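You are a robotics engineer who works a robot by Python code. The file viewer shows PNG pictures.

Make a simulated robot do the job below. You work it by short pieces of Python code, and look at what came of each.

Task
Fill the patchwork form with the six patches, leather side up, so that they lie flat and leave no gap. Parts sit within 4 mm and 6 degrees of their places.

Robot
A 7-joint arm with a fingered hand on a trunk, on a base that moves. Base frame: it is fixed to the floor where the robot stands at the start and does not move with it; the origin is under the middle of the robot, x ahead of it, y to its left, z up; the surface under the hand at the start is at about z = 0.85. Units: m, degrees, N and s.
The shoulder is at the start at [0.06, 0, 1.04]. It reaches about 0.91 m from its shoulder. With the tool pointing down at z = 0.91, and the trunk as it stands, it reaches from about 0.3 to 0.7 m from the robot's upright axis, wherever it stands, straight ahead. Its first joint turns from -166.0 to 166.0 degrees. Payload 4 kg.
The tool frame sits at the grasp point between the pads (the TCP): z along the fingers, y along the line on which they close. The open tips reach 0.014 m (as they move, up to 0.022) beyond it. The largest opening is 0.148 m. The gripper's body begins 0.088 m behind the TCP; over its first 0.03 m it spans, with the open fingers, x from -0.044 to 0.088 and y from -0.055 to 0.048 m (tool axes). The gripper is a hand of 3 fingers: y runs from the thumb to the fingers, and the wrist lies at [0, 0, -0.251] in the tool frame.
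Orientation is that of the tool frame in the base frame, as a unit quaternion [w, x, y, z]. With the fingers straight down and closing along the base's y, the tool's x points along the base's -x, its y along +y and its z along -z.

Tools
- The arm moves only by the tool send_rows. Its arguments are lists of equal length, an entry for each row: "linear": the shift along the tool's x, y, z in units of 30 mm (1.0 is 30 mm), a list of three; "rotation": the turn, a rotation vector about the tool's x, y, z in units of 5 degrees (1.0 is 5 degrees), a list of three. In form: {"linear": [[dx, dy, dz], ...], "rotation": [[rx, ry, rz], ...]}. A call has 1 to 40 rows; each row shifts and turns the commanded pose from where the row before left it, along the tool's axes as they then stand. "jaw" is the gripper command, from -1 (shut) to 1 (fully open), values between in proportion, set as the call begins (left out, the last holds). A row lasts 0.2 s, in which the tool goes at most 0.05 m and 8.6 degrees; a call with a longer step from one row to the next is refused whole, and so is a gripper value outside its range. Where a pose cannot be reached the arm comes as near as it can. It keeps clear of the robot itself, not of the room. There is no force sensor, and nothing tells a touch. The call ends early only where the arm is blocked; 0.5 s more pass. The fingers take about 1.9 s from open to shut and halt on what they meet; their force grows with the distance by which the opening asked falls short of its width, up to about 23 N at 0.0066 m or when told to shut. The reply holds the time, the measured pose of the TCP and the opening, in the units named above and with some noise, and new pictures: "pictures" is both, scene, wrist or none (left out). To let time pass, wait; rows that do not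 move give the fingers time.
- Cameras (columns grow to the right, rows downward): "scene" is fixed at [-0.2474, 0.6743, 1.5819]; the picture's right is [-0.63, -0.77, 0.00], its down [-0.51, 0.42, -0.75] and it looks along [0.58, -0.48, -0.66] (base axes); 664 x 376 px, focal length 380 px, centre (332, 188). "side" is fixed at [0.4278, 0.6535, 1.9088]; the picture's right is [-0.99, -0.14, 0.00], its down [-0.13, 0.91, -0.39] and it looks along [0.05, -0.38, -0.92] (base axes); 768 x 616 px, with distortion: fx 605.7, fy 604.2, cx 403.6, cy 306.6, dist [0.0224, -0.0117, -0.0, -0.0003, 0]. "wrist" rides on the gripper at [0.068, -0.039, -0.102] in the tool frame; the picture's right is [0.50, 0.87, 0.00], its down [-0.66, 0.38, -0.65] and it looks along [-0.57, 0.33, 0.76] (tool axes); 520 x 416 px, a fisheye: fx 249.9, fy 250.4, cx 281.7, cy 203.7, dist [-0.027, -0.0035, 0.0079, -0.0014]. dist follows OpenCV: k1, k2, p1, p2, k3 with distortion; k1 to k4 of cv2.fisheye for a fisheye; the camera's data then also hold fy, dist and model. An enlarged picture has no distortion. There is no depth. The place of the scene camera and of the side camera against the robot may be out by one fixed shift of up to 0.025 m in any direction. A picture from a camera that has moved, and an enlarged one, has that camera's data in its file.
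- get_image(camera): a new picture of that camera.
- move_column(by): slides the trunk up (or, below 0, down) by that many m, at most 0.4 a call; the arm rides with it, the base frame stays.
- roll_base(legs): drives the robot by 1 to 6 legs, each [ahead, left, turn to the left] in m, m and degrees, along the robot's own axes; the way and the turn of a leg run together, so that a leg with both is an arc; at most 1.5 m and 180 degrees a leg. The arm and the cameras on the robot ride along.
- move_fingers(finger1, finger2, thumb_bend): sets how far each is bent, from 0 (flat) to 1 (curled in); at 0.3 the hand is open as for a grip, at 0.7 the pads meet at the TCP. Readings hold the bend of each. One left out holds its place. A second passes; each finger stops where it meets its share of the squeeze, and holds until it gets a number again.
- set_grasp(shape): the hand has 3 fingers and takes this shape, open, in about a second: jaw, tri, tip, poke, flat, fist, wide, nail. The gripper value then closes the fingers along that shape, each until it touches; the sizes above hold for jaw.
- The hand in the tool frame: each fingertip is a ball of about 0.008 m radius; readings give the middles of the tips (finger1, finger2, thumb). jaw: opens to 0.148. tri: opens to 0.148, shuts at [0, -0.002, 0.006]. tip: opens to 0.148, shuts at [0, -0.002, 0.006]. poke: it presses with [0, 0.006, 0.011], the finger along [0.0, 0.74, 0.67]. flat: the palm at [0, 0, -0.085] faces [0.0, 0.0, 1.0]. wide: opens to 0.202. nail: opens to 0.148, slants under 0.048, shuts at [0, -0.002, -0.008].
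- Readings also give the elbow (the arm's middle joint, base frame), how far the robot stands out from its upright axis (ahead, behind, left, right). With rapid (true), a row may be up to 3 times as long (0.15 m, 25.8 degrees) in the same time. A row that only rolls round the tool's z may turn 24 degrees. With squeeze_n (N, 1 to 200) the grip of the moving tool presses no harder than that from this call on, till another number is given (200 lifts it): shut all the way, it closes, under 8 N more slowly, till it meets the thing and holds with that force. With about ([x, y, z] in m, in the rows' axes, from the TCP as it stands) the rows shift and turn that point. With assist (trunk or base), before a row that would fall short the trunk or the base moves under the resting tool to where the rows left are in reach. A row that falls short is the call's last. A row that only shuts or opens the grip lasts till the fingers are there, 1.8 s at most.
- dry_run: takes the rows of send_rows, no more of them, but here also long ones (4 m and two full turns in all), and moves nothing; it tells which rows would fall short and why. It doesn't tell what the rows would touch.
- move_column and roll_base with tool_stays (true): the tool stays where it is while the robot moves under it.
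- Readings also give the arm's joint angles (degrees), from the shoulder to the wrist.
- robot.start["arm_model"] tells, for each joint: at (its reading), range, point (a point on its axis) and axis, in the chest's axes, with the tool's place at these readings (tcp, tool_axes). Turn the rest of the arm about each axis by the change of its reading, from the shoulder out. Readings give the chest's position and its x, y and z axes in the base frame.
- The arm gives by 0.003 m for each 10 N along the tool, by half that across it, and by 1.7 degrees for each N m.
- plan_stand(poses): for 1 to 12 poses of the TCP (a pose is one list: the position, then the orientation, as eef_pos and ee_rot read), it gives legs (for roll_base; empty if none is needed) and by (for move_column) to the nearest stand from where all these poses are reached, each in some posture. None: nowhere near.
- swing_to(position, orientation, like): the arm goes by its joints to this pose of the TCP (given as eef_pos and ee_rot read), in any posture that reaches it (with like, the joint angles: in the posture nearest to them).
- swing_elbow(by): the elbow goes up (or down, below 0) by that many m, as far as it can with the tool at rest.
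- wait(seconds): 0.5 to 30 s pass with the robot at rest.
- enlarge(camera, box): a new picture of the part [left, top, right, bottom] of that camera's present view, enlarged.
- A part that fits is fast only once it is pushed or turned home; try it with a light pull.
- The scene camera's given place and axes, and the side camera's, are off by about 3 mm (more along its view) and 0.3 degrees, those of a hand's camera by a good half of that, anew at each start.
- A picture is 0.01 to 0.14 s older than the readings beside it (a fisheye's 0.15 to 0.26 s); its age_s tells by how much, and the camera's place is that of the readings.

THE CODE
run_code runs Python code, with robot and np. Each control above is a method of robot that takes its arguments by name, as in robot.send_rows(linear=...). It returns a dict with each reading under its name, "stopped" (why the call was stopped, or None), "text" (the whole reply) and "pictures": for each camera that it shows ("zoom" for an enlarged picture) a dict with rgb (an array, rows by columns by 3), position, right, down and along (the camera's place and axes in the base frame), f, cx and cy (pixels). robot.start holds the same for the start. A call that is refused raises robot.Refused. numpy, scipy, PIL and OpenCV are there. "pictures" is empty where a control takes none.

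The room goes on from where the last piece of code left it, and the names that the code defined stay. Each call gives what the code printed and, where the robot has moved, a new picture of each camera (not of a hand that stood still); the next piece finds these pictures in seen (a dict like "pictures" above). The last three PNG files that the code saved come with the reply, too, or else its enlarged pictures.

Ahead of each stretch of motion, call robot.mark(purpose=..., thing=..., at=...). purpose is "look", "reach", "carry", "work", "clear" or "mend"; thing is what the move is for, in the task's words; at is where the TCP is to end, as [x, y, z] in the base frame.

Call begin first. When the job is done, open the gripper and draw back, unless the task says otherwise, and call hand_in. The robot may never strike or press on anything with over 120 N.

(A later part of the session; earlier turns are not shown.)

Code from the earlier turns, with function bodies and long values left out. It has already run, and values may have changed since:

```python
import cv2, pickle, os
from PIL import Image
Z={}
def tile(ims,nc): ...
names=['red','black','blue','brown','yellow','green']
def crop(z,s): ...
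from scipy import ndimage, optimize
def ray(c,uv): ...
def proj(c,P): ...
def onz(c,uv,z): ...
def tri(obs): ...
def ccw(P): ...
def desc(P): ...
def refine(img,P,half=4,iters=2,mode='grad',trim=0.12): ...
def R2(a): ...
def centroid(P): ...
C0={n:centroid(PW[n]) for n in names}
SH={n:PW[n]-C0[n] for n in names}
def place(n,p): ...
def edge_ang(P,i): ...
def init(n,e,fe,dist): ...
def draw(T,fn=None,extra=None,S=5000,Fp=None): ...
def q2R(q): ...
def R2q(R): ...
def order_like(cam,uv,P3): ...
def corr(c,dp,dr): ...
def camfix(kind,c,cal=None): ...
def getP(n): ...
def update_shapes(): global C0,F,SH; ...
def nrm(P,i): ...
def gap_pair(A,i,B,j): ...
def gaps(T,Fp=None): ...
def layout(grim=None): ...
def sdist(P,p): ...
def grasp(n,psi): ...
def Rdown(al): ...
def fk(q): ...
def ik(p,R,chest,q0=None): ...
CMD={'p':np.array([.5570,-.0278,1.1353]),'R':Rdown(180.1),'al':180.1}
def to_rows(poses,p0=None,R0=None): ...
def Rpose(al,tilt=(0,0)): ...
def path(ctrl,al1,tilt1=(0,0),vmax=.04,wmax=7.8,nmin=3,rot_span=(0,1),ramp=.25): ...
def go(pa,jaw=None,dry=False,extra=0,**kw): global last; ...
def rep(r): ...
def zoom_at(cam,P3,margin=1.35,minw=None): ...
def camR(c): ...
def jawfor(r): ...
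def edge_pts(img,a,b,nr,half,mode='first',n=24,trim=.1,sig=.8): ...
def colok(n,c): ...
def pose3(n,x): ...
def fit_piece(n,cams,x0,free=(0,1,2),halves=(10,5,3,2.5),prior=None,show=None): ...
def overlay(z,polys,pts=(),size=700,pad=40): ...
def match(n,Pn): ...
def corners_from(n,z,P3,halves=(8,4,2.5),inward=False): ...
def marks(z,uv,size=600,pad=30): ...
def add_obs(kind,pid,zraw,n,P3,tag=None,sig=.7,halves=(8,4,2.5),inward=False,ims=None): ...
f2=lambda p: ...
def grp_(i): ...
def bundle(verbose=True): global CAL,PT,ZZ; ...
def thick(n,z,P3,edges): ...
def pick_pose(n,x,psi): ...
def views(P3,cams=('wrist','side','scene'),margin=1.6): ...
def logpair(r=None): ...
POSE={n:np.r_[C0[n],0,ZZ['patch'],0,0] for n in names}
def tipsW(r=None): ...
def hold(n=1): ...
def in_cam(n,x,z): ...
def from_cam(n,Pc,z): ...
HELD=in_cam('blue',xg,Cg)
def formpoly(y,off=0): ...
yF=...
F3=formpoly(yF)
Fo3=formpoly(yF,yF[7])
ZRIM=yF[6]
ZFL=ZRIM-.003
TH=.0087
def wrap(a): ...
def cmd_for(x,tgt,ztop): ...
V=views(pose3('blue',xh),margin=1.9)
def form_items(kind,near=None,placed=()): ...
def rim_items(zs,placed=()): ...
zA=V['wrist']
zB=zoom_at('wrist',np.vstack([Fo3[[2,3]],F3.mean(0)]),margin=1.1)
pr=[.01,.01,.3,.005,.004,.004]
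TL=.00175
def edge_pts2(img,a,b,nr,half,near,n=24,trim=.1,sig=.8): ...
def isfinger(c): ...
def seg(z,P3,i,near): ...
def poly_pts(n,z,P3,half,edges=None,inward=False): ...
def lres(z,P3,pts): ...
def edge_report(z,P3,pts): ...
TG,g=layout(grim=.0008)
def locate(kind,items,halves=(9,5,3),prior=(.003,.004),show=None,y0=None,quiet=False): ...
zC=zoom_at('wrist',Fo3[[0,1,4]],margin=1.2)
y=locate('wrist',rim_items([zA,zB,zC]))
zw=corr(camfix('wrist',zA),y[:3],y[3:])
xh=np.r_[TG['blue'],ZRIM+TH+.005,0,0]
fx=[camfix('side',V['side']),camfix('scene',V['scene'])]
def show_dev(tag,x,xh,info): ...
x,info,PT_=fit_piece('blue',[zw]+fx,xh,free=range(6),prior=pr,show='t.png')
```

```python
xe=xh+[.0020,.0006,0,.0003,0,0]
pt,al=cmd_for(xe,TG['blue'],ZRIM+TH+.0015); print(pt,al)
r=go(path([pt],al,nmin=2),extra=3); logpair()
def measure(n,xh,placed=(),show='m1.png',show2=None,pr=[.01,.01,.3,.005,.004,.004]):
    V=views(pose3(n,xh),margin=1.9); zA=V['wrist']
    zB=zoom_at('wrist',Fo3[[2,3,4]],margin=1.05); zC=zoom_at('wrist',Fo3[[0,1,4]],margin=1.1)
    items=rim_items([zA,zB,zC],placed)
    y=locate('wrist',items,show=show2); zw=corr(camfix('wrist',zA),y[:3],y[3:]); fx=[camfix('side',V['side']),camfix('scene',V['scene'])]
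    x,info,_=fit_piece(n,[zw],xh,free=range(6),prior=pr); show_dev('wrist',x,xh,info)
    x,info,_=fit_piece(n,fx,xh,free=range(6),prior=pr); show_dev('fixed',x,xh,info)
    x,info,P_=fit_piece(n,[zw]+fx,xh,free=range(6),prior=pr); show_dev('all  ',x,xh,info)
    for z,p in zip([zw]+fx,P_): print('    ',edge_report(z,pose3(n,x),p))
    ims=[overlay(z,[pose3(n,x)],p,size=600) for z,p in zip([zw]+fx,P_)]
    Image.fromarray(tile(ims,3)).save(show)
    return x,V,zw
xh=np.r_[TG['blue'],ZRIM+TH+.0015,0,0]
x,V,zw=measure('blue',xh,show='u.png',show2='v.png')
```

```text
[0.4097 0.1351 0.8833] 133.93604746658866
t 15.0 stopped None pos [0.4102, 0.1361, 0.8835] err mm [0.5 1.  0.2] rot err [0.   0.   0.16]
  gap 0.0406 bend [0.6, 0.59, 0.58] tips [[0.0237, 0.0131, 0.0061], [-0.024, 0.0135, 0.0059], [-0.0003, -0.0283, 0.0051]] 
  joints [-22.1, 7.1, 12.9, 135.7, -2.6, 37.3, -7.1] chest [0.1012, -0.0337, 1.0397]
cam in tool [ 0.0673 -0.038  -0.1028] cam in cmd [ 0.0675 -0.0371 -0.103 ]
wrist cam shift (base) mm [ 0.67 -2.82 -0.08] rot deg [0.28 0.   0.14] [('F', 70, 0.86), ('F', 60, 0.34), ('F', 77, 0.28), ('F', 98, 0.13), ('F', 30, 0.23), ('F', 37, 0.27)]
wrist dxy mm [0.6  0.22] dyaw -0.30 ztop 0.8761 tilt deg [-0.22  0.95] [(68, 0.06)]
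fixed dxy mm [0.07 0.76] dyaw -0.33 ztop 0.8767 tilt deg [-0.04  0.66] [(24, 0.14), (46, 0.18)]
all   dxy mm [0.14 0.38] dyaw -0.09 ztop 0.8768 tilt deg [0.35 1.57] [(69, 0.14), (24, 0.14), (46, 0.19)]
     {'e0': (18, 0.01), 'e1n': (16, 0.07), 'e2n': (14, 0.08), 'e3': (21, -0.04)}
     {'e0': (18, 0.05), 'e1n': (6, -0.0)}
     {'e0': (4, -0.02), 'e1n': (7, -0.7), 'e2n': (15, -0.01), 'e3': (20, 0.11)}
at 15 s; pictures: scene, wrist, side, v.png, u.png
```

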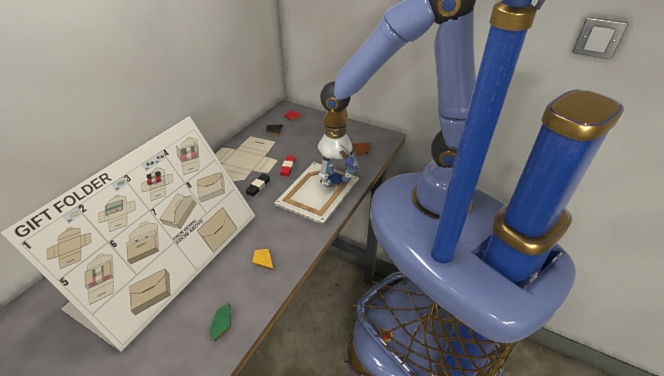

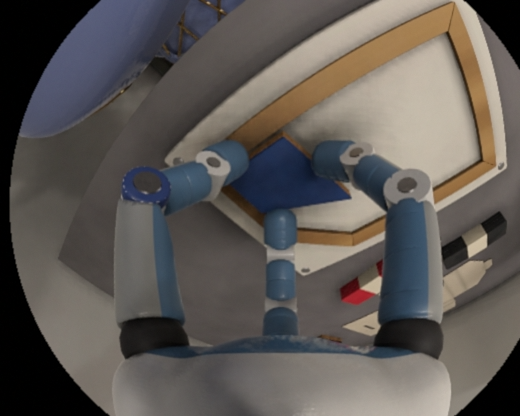

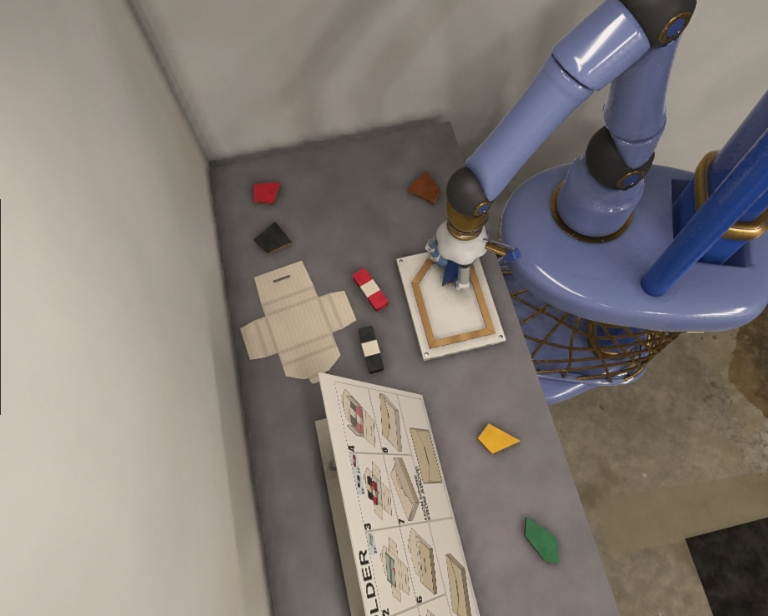

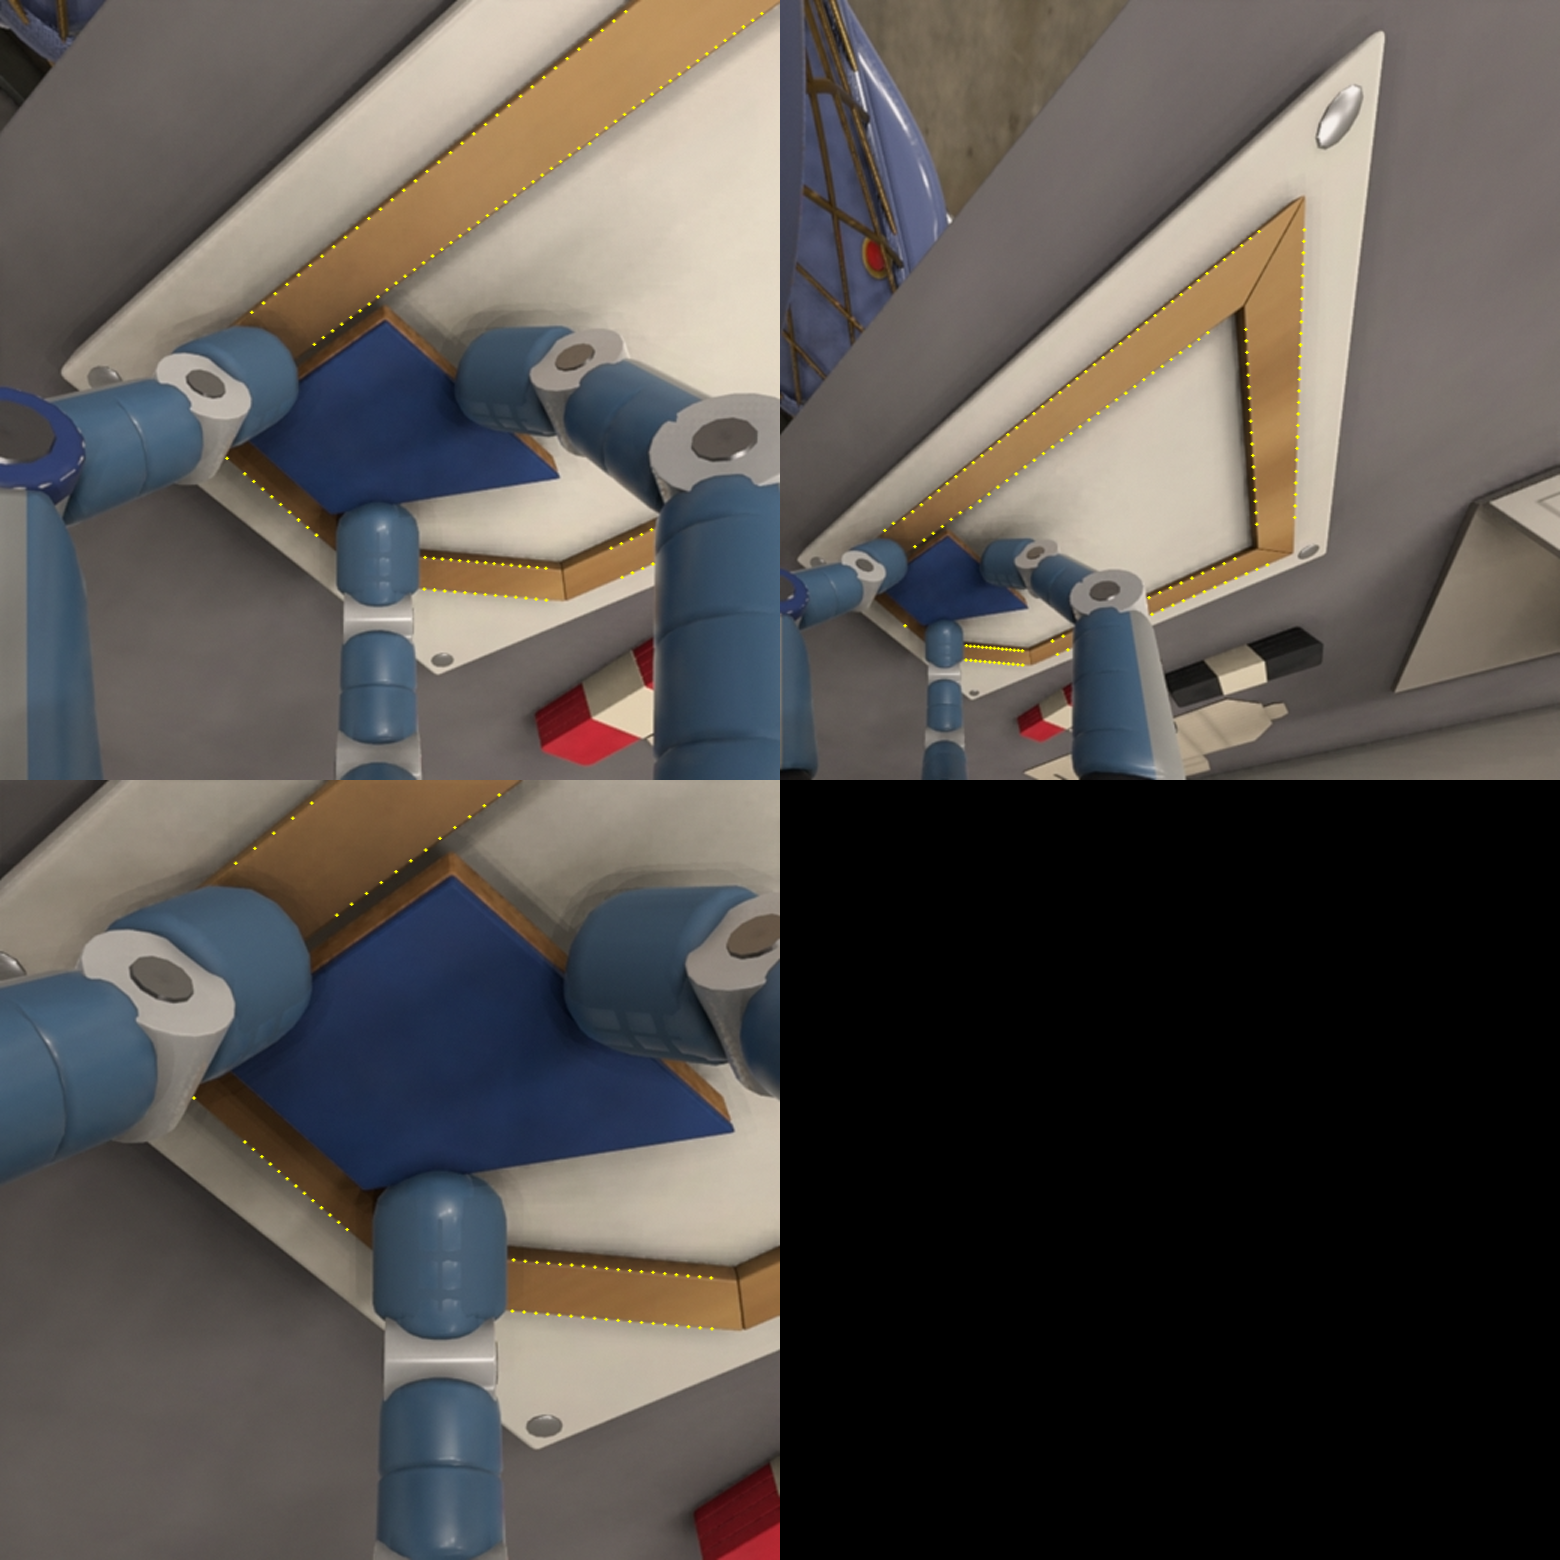

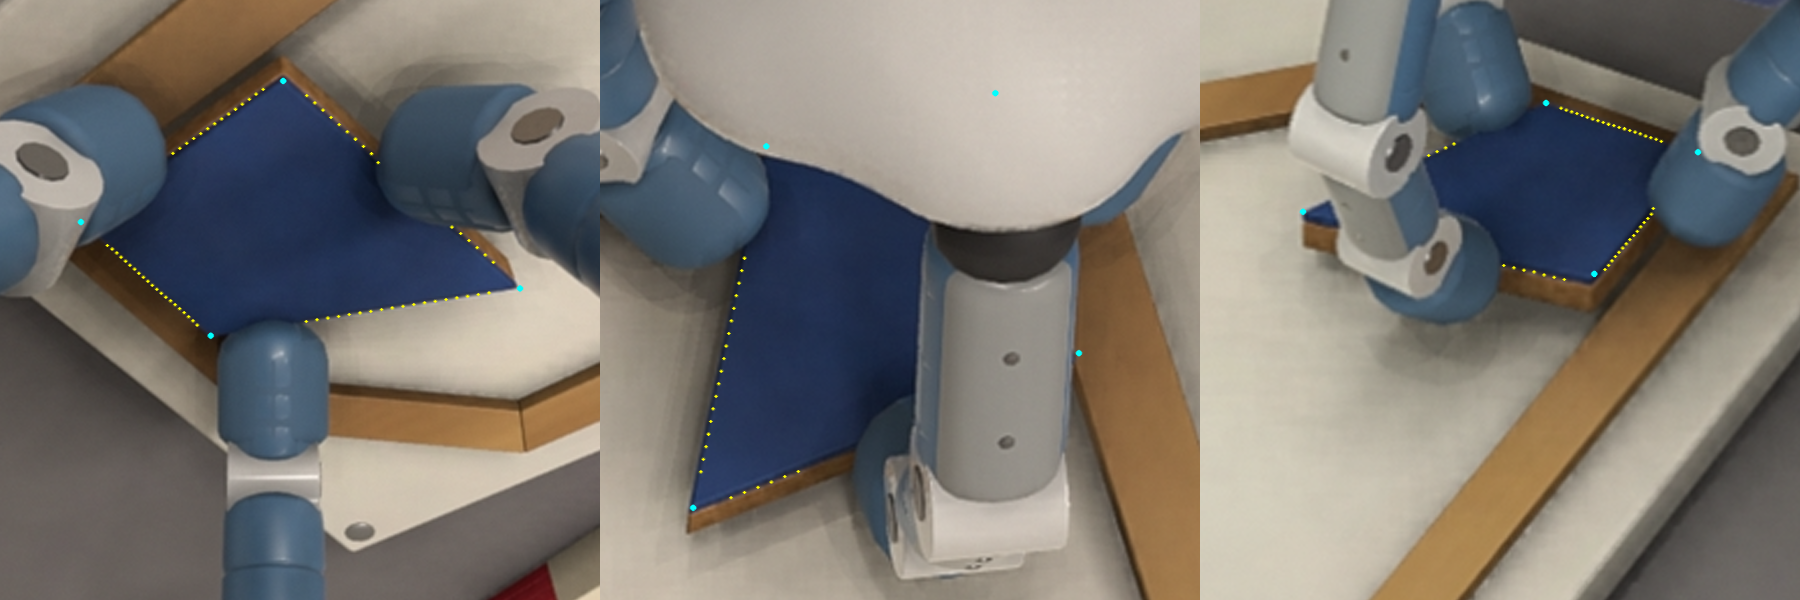

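```python
zB=zoom_at('wrist',Fo3[[2,3,4]],margin=1.05); zC=zoom_at('wrist',Fo3[[0,1,4]],margin=1.1)
WF=[V['wrist'],zB,zC]
def formpoly_w(w): return formpoly(yF,(yF[7]-w)/2),formpoly(yF,(yF[7]+w)/2)
y=locate('wrist',rim_items(WF),quiet=True); Zs=[camfix('wrist',z) for z in WF]
PI=[poly_pts('F',corr(z,y[:3],y[3:]),F3,3,inward=True) for z in Zs]; PO=[poly_pts('F',corr(z,y[:3],y[3:]),Fo3,3) for z in Zs]
def res(v):
    a,b=formpoly_w(v[6]); return np.concatenate([lres(corr(z,v[:3],v[3:6]),a,p) for z,p in zip(Zs,PI)]+[lres(corr(z,v[:3],v[3:6]),b,p) for z,p in zip(Zs,PO)])
s=optimize.least_squares(res,np.r_[y,yF[7]],loss='cauchy',x_scale=1e-3); print(s.x*1000,np.median(np.abs(s.fun)))
a_,b_=formpoly_w(s.x[6])
for z,p,q in zip(Zs,PI,PO): zz=corr(z,s.x[:3],s.x[3:6]); print(edge_report(zz,a_,p),edge_report(zz,b_,q))
r=go(path([CMD['p']+[-.0001,-.0002,-.003]],CMD['al'],nmin=2),extra=3); logpair()
xh=np.r_[TG['blue'],ZRIM+TH-.0017,0,0]
x,V,zw=measure('blue',xh,show='w.png')
```

```text
[-2.478   0.8372  1.055   0.4942  5.1163  2.2198 13.1712] 0.22825897058498068
{'e0': (15, 0.2), 'e1': (5, 0.03), 'e3': (50, -0.18)} {'e0': (13, -0.06), 'e1': (4, -0.13), 'e3': (33, 0.08), 'e4': (10, -0.01)}
{'e0': (15, 0.15), 'e1': (11, 0.12), 'e2': (18, 0.05), 'e3': (33, 0.56)} {'e0': (13, 0.09), 'e1': (14, -0.12), 'e2': (26, -0.07), 'e3': (44, 0.15), 'e4': (2, 0.01)}
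{'e0': (18, 0.1), 'e3': (12, 0.04)} {'e0': (18, -0.11), 'e3': (5, 0.01), 'e4': (19, -0.05)}
t 16.1 stopped None pos [0.4095, 0.1353, 0.8827] err mm [-0.1  0.4  2.4] rot err [0.   0.   0.16]
  gap 0.0406 bend [0.6, 0.59, 0.58] tips [[0.0237, 0.0131, 0.0061], [-0.024, 0.0135, 0.0059], [-0.0003, -0.0283, 0.0051]] 
  joints [-22.1, 7.3, 12.9, 136.1, -2.7, 36.9, -7.0] chest [0.1012, -0.0337, 1.0397]
cam in tool [ 0.0674 -0.0373 -0.1001] cam in cmd [ 0.0677 -0.0373 -0.1025]
wrist cam shift (base) mm [ 0.2  -3.28  1.4 ] rot deg [ 0.24 -0.09  0.19] [('F', 68, 0.82), ('F', 59, 0.42), ('F', 77, 0.29), ('F', 98, 0.13), ('F', 30, 0.23), ('F', 42, 0.22)]
wrist dxy mm [-0.2 -0.4] dyaw -0.34 ztop 0.8742 tilt deg [-0.12  1.14] [(68, 0.06)]
fixed dxy mm [-0.73  0.15] dyaw -0.30 ztop 0.8748 tilt deg [0.   0.51] [(24, 0.17), (45, 0.12)]
all   dxy mm [-0.64 -0.28] dyaw -0.03 ztop 0.8748 tilt deg [0.5  1.59] [(68, 0.15), (24, 0.14), (45, 0.21)]
     {'e0': (18, 0.0), 'e1n': (15, 0.05), 'e2n': (14, 0.14), 'e3': (21, -0.05)}
     {'e0': (18, 0.05), 'e1n': (6, -0.0)}
     {'e0': (4, 0.0), 'e1n': (7, -0.8), 'e2n': (14, -0.07), 'e3': (20, 0.13)}
at 16 s; pictures: scene, wrist, side, w.png
```

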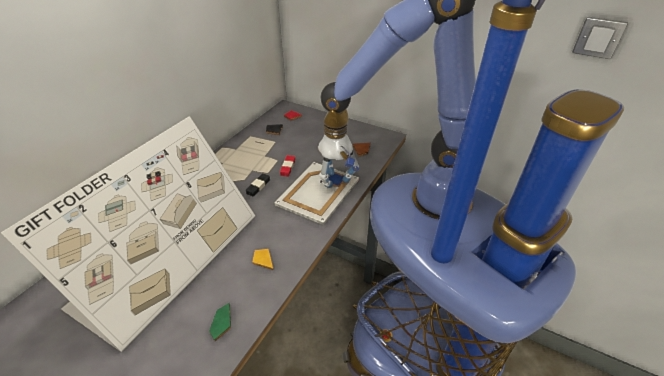

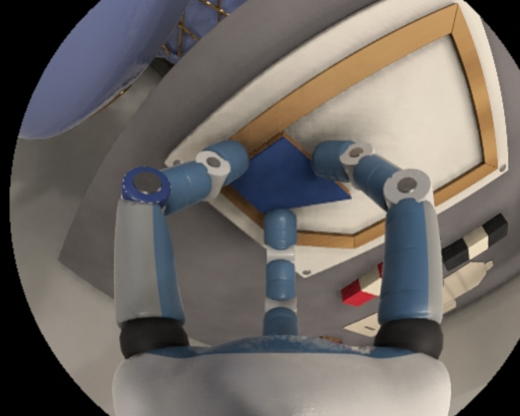

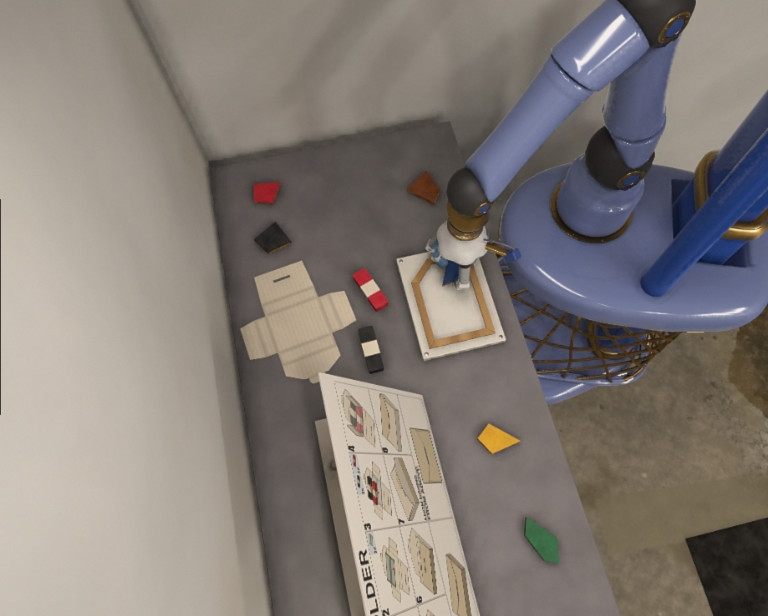

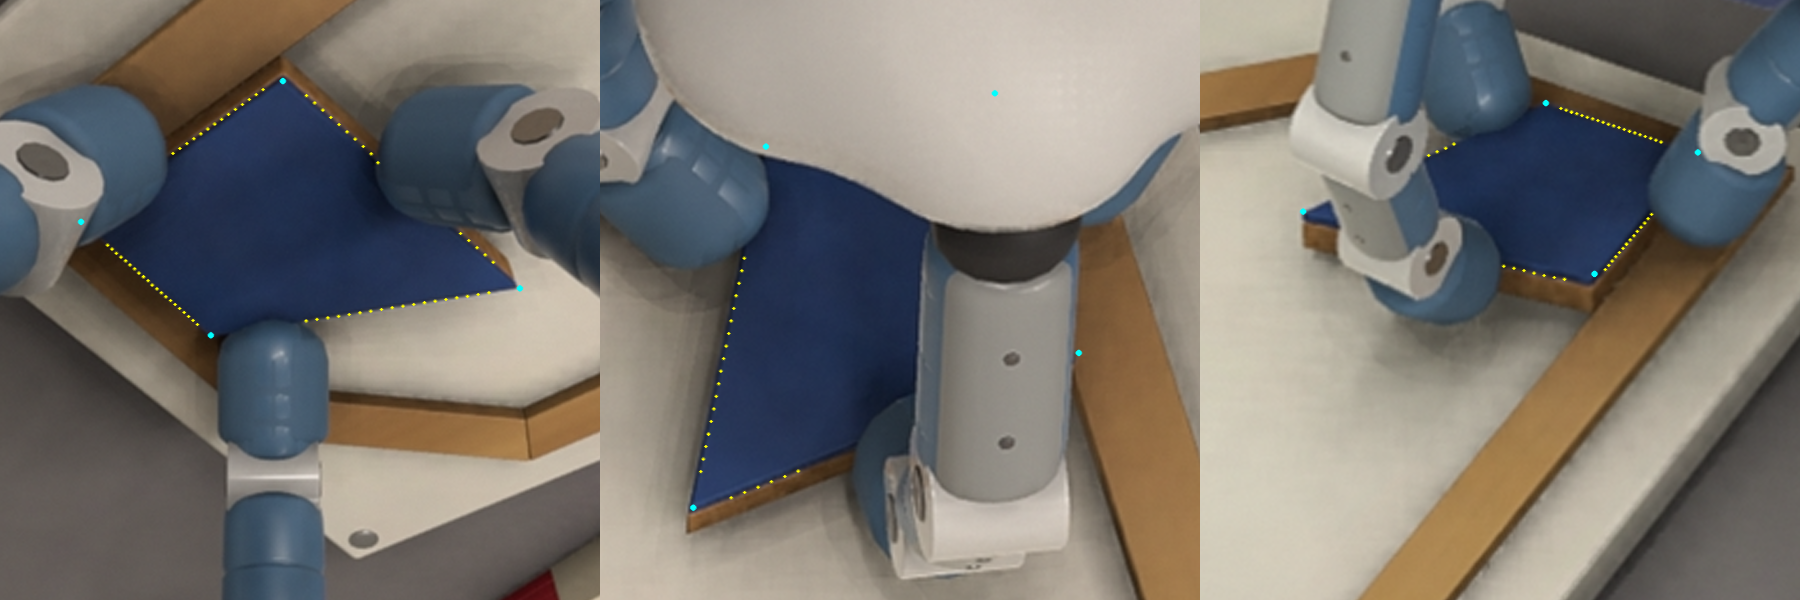

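```python
Pb=pose3('blue',x)
z1=zoom_at('wrist',Pb[[2]]-[0,0,.004],minw=30); z2=zoom_at('scene',Pb[[2,3]],minw=28)
Image.fromarray(tile([cv2.resize(z1['rgb'],None,fx=1.5,fy=1.5,interpolation=cv2.INTER_CUBIC),cv2.resize(z2['rgb'],None,fx=1.5,fy=1.5,interpolation=cv2.INTER_CUBIC)],2)).save('x.png')
print({k:np.round(v*1000,2) for k,v in gaps({'blue':x[:3]}).items()})
```

```text
{('blue', 'rim3'): array([0.22, 0.16]), ('blue', 'rim4'): array([0.71, 0.71])}
at 16 s; pictures: x.png
```

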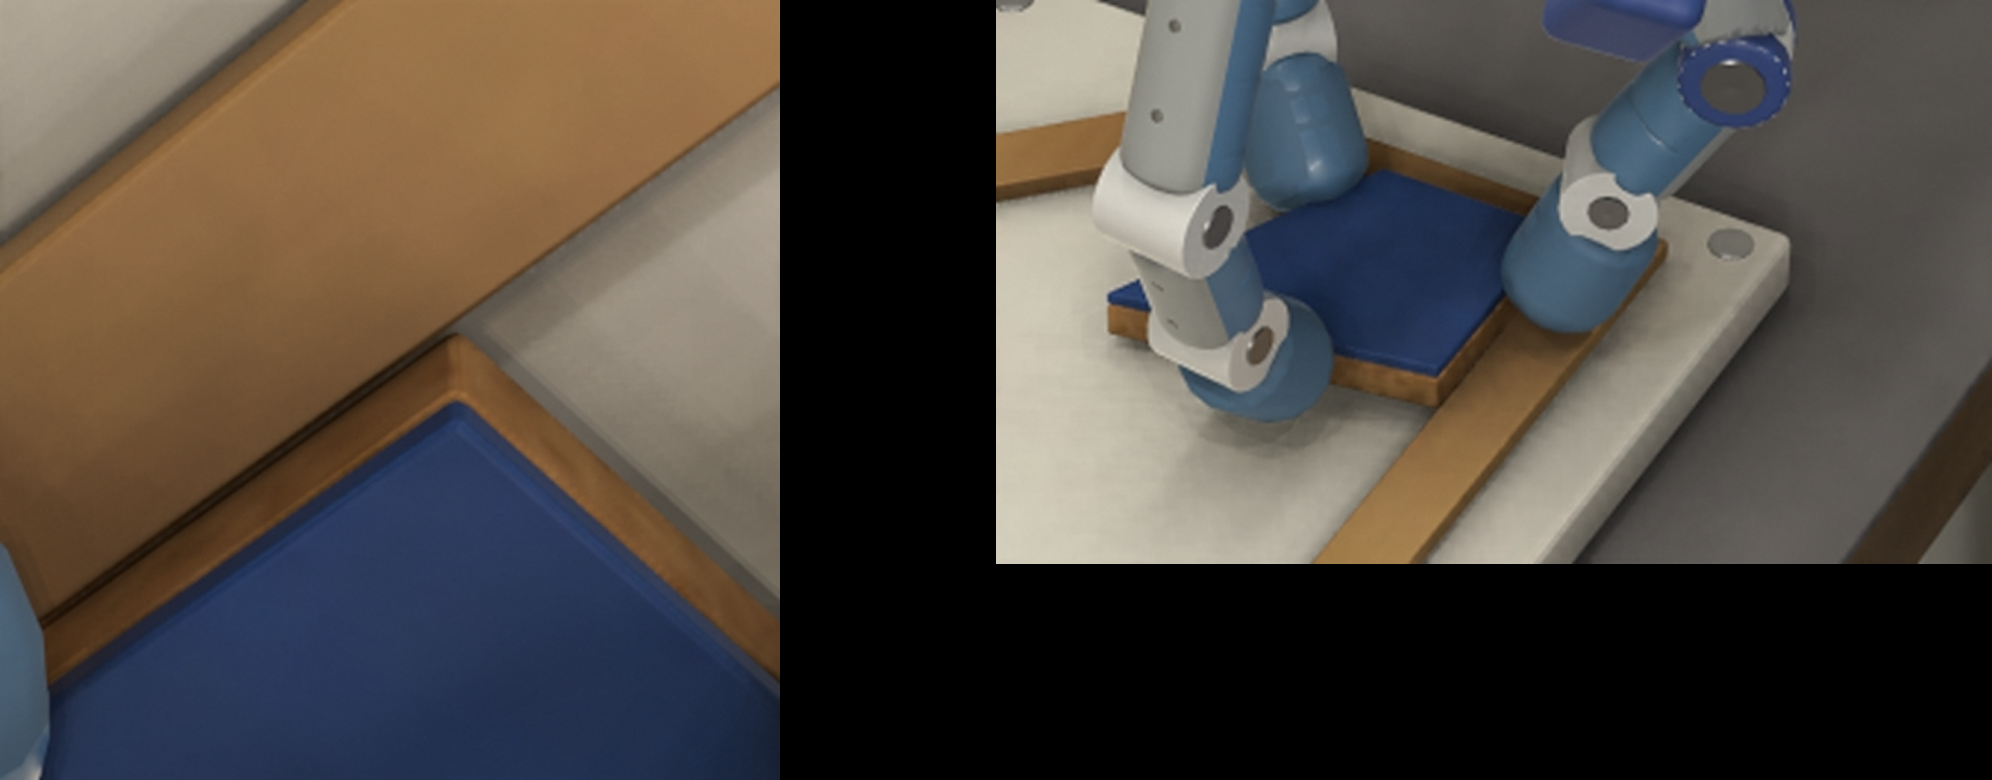

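```python
robot.mark(purpose='clear',thing='the blue patch',at=[float(v) for v in CMD['p']])
r=go(hold(1),jaw=jawfor(.036)); logpair()
xh=np.r_[TG['blue'],ZFL+TH,0,0]
V=views(pose3('blue',xh),margin=1.9); fx=[camfix('side',V['side']),camfix('scene',V['scene'])]
x,info,_=fit_piece('blue',fx,xh,free=range(6),prior=[.01,.01,.3,.005,.05,.05],show='y.png'); show_dev('fixed',x,xh,info)
print({k:np.round(v*1000,2) for k,v in gaps({'blue':x[:3]}).items()})
```

```text
t 17.4 stopped None pos [0.4095, 0.1353, 0.8828] err mm [-0.1  0.4  2.5] rot err [0.   0.   0.16]
  gap 0.0543 bend [0.55, 0.55, 0.55] tips [[0.0308, 0.0181, 0.0063], [-0.0306, 0.0165, 0.0059], [0.0006, -0.0362, 0.0067]] 
  joints [-22.1, 7.3, 12.9, 136.0, -2.7, 36.9, -7.0] chest [0.1012, -0.0337, 1.0397]
cam in tool [ 0.0674 -0.0373 -0.1001] cam in cmd [ 0.0677 -0.0373 -0.1026]
fixed dxy mm [-0.48 -0.13] dyaw 0.05 ztop 0.8722 tilt deg [0.23 0.14] [(35, 0.29), (72, 0.13)]
{('blue', 'rim3'): array([0.4, 0.4]), ('blue', 'rim4'): array([0.74, 0.79])}
at 17 s; pictures: scene, wrist, side, y.png
```

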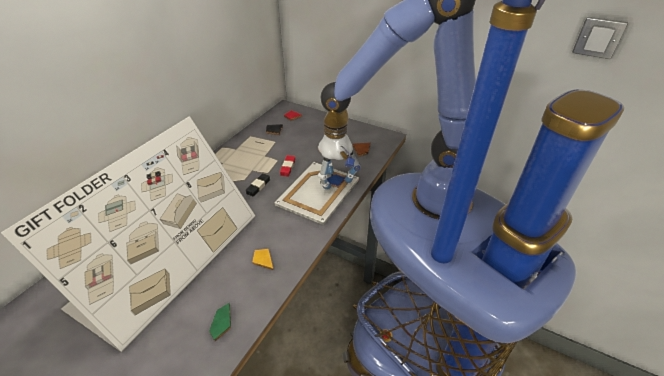

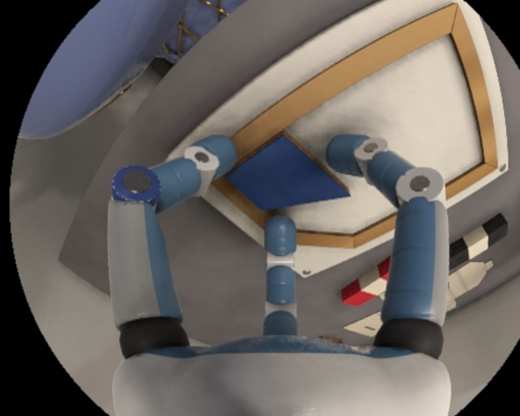

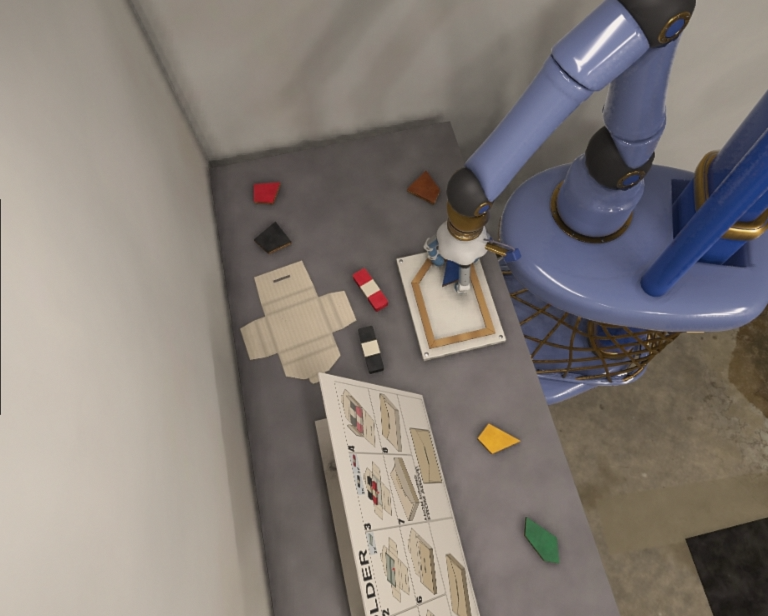

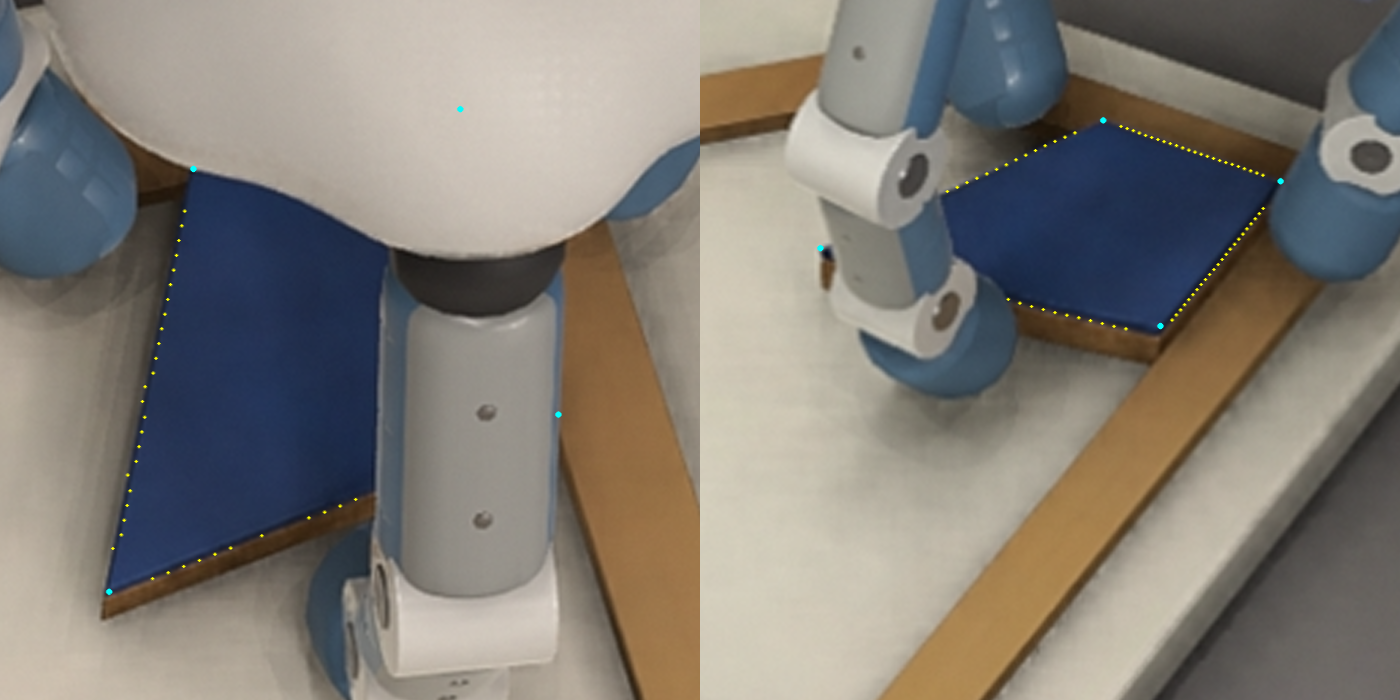

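```python
POSE['blue']=np.r_[x[:3],0.8722,0,0]; ZTOP=.8722; TH=.0085
RB=.0065
PSI={'brown':86,'red':36,'black':110,'green':36,'yellow':28}
order=['blue','brown','red','black','green','yellow']
ims=[]
for k,n in enumerate(order[1:],1):
    g=grasp(n,np.radians(PSI[n])); T={m:TG[m] for m in order[:k+1]}
    tp=g['tips']@R2(TG[n][2]).T+TG[n][:2]; c=R2(TG[n][2])@g['c']+TG[n][:2]
    print(n,g['edges'],'r %.1f'%(g['r']*1000),np.round(np.array(g['margin'])*1000,1),np.round(g['dev']),'fa %.0f'%g['fa'])
    def ex(im,px):
        for t in tp:
            u=(t-c)/np.linalg.norm(t-c)
            cv2.circle(im,tuple(px(t)[0].tolist()),40,(0,160,255),2); cv2.circle(im,tuple(px(t+u*.008)[0].tolist()),48,(0,160,255),1)
        cv2.polylines(im,[px(Fo3[:,:2])],True,(0,0,0),1,cv2.LINE_AA)
    ims.append(cv2.resize(draw(T,extra=ex)[100:1000],None,fx=.6,fy=.6,interpolation=cv2.INTER_AREA))
Image.fromarray(tile(ims,3)).save('plan.png')
```

```text
brown [0, 2, 3] r 30.9 [24.4 14.1 27.4] [20. 12.  1.] fa 3
red [3, 1, 2] r 30.6 [ 5.4  7.1 25.7] [23. 19.  7.] fa 1
black [1, 2, 3] r 32.9 [ 9.9 24.9 11.8] [16.  5. 26.] fa 7
green [0, 2, 3] r 27.1 [20.  14.5 23. ] [ 8. 33. 32.] fa 9
yellow [0, 1, 2] r 28.0 [11.4 26.4 12.3] [22. 27. 20.] fa 8
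at 17 s; pictures: plan.png
```

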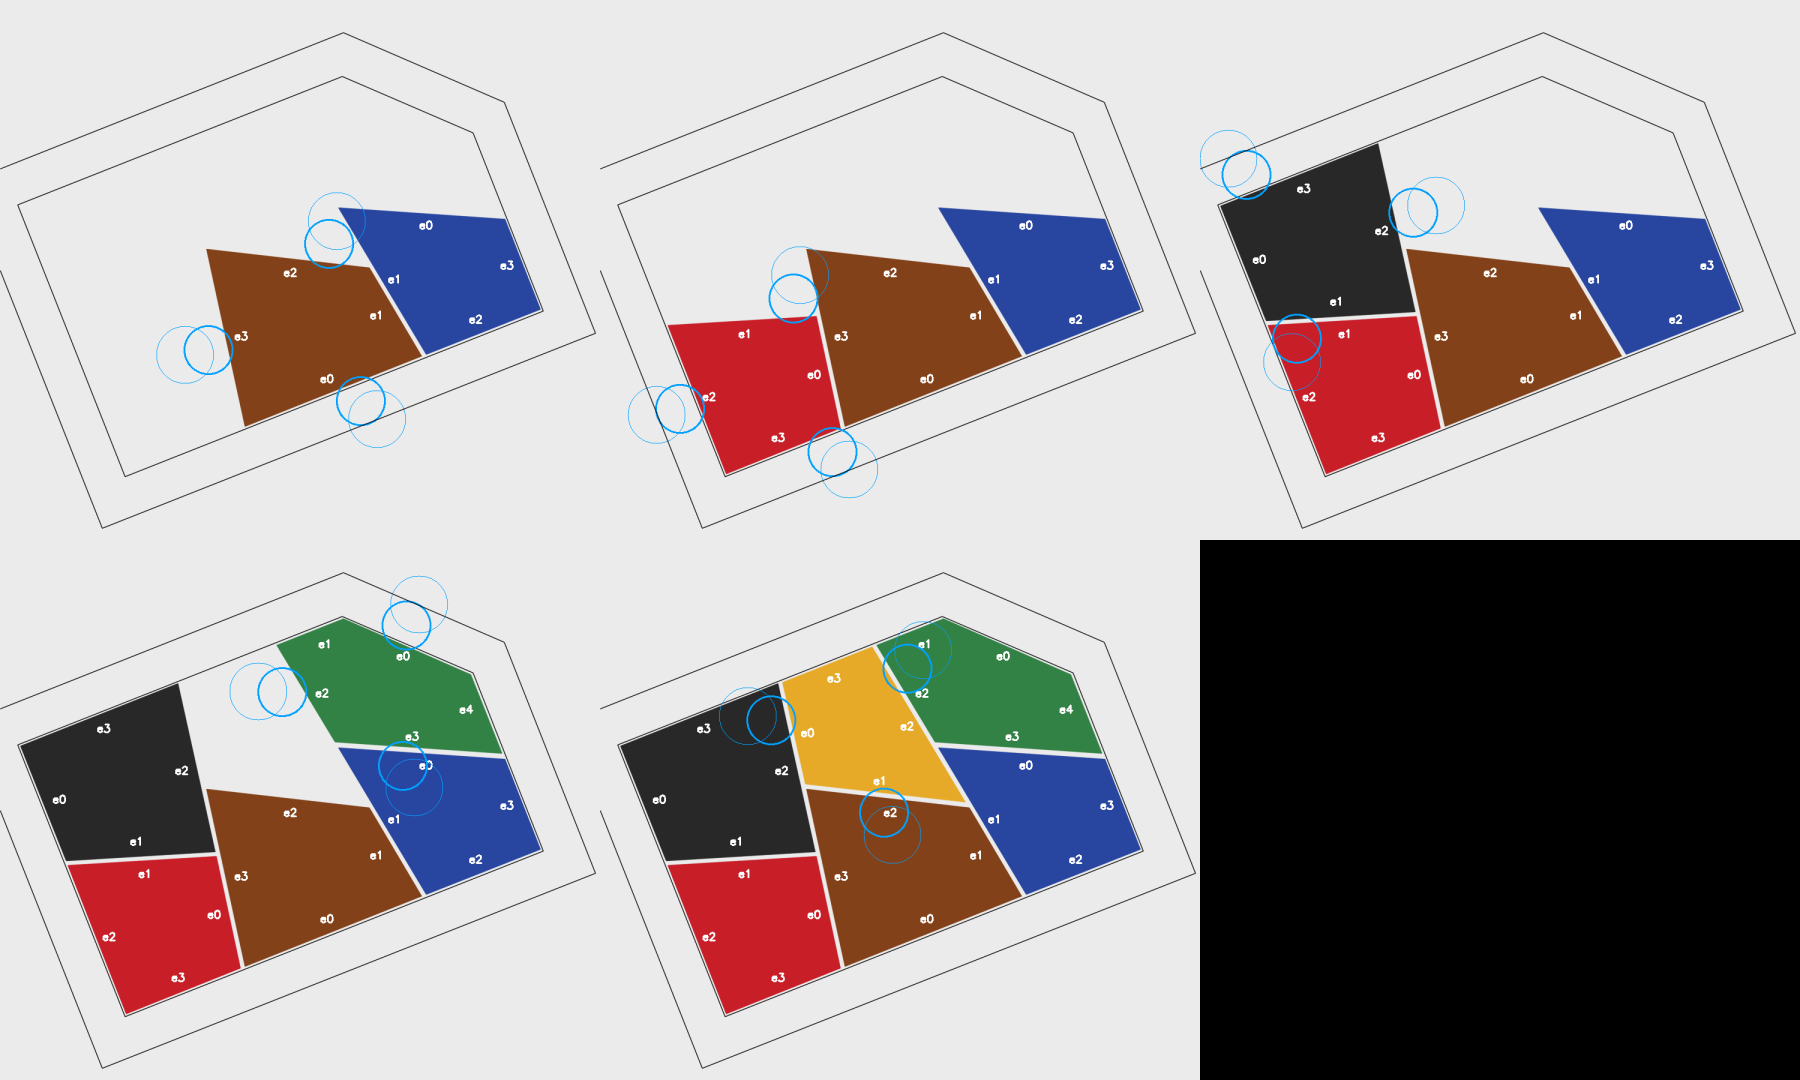

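```python
PSI['brown']=96
def where(n,x0=None,free=(0,1,2)):
    x0=POSE[n] if x0 is None else x0
    V=views(pose3(n,x0),cams=('side','scene'),margin=1.6)
    x,info,_=fit_piece(n,[camfix(c,V[c]) for c in V],x0,free=free,prior=[.01,.01,.3,.005,.05,.05]); show_dev(n,x,x0,info); return x
def approach(n,al,up=.035,zh=.880,ro=.007,vmax=.04):
    x=POSE[n]; p,g=pick_pose(n,x,PSI[n]); assert abs(wrap((al-PSI[n]-30)*3))<1e-6
    al=al+np.degrees(x[2]); print(n,p,al,g['r'])
    robot.mark(purpose='reach',thing='the %s patch'%n,at=[float(p[0]),float(p[1]),0.8665])
    p0=CMD['p']; pt=np.r_[p,zh]
    pa=path([p0+[0,0,up*1.2],p0+[0,0,up*1.5],pt+[0,0,up*1.5],pt],al,vmax=vmax,rot_span=(.12,.92))
    print('rows',len(pa[0]),'first',[np.round((q[0]-p0)*1000,1).tolist() for q in pa[0][:4]])
    return pa,jawfor(g['r']+ro)
POSE['brown']=where('brown')
pa,jw=approach('brown',126)
go(pa,dry=True); print(jw,jawfor(.036))
```

```text
brown dxy mm [ 0.05 -0.01] dyaw 0.07 ztop 0.8598 tilt deg [0. 0.] [(96, 0.08), (96, 0.12)]
brown [ 0.495  -0.0456] 126.07031634028179 0.03166418985403844
rows 9 first [[0.0, -0.1, 7.9], [3.5, -7.4, 29.6], [17.5, -37.0, 41.5], [32.7, -69.2, 43.3]]
9 every row is in reach
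fingertips at the last pose, as now bent (base frame): [[0.492, -0.01, 0.874], [0.527, -0.06, 0.874], [0.466, -0.066, 0.874]]
-0.1712381120530151 -0.2432432432432433
at 17 s; pictures: scene, wrist, side, 221_zoom.png, 223_zoom.png
```

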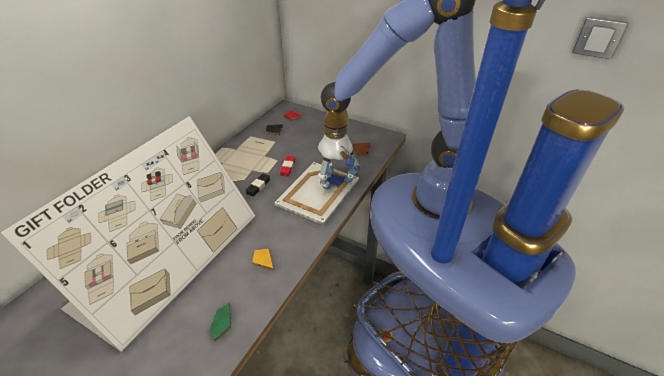

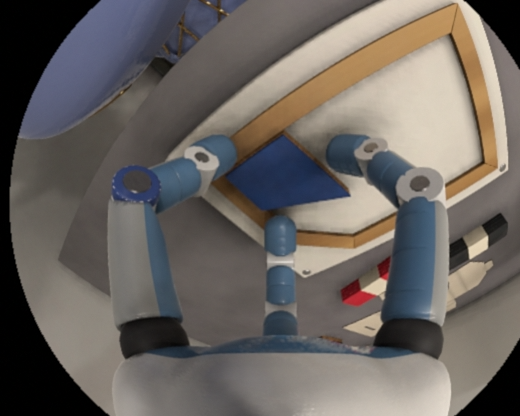

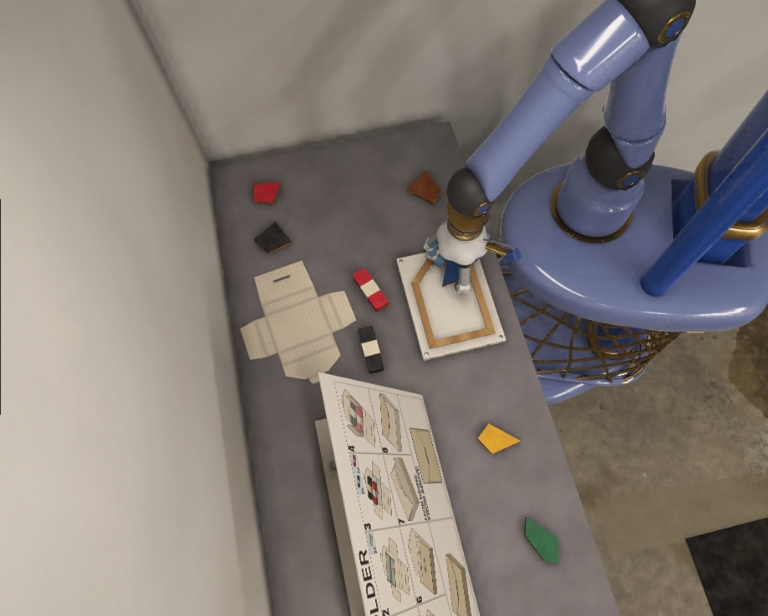

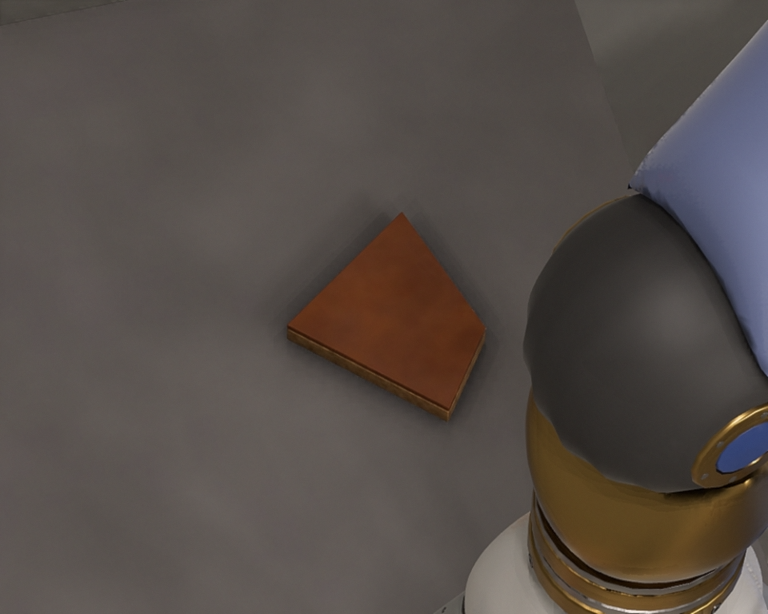

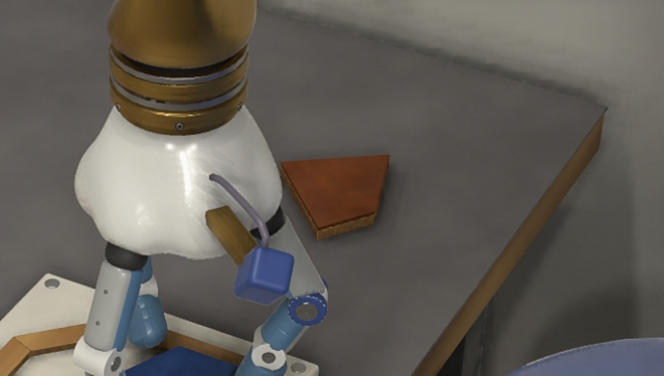

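```python
r=go(pa,jaw=jw,extra=2); logpair()
POSE['brown']=where('brown'); POSE['blue']=where('blue',free=range(4))
print({k:np.round(v*1000,2) for k,v in gaps({'blue':POSE['blue'][:3]}).items()})
CAMT=np.array([0.0665,-0.0385,-0.1022])
def true_hand(ns,form=False):
    items=[(zoom_at('wrist',pose3(n,POSE[n]),margin=1.5),n,pose3(n,POSE[n]),False) for n in ns]
    if form: items+=rim_items([zoom_at('wrist',Fo3,margin=1.1)])
    y=locate('wrist',items,halves=(14,7,3)); c=corr(camfix('wrist',items[0][0]),y[:3],y[3:])
    print('true cam in cmd frame',CMD['R'].T@(c['position']-CMD['p'])); return c
c=true_hand(['brown','blue'],True)
```

```text
t 19.7 stopped None pos [0.4958, -0.0458, 0.8808] err mm [ 0.8 -0.2  0.8] rot err [ 0.05  0.1  -0.07]
  gap 0.0602 bend [0.53, 0.54, 0.53] tips [[0.0344, 0.0193, 0.0059], [-0.0328, 0.0183, 0.0069], [0.0002, -0.0382, 0.0059]] 
  joints [-1.1, 11.9, -3.2, 129.7, 1.1, 38.5, -38.8] chest [0.1013, -0.0337, 1.0397]
cam in tool [ 0.0689 -0.0395 -0.1018] cam in cmd [ 0.0681 -0.0388 -0.1028]
brown dxy mm [ 0.05 -0.03] dyaw 0.15 ztop 0.8598 tilt deg [0. 0.] [(70, 0.11), (85, 0.24)]
blue dxy mm [ 0.32 -0.21] dyaw -0.11 ztop 0.8717 tilt deg [0. 0.] [(96, 0.1), (96, 0.11)]
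{('blue', 'rim3'): array([0.65, 0.57]), ('blue', 'rim4'): array([0.48, 0.47])}
wrist cam shift (base) mm [ 0.58 -1.32 -0.01] rot deg [ 0.37 -0.62  0.08] [('brown', 96, 0.34), ('blue', 0, None), ('F', 30, 0.9), ('F', 57, 0.6)]
true cam in cmd frame [ 0.0684 -0.0391 -0.104 ]
at 20 s; pictures: scene, wrist, side, 237_zoom.png, 239_zoom.png, 241_zoom.png
```

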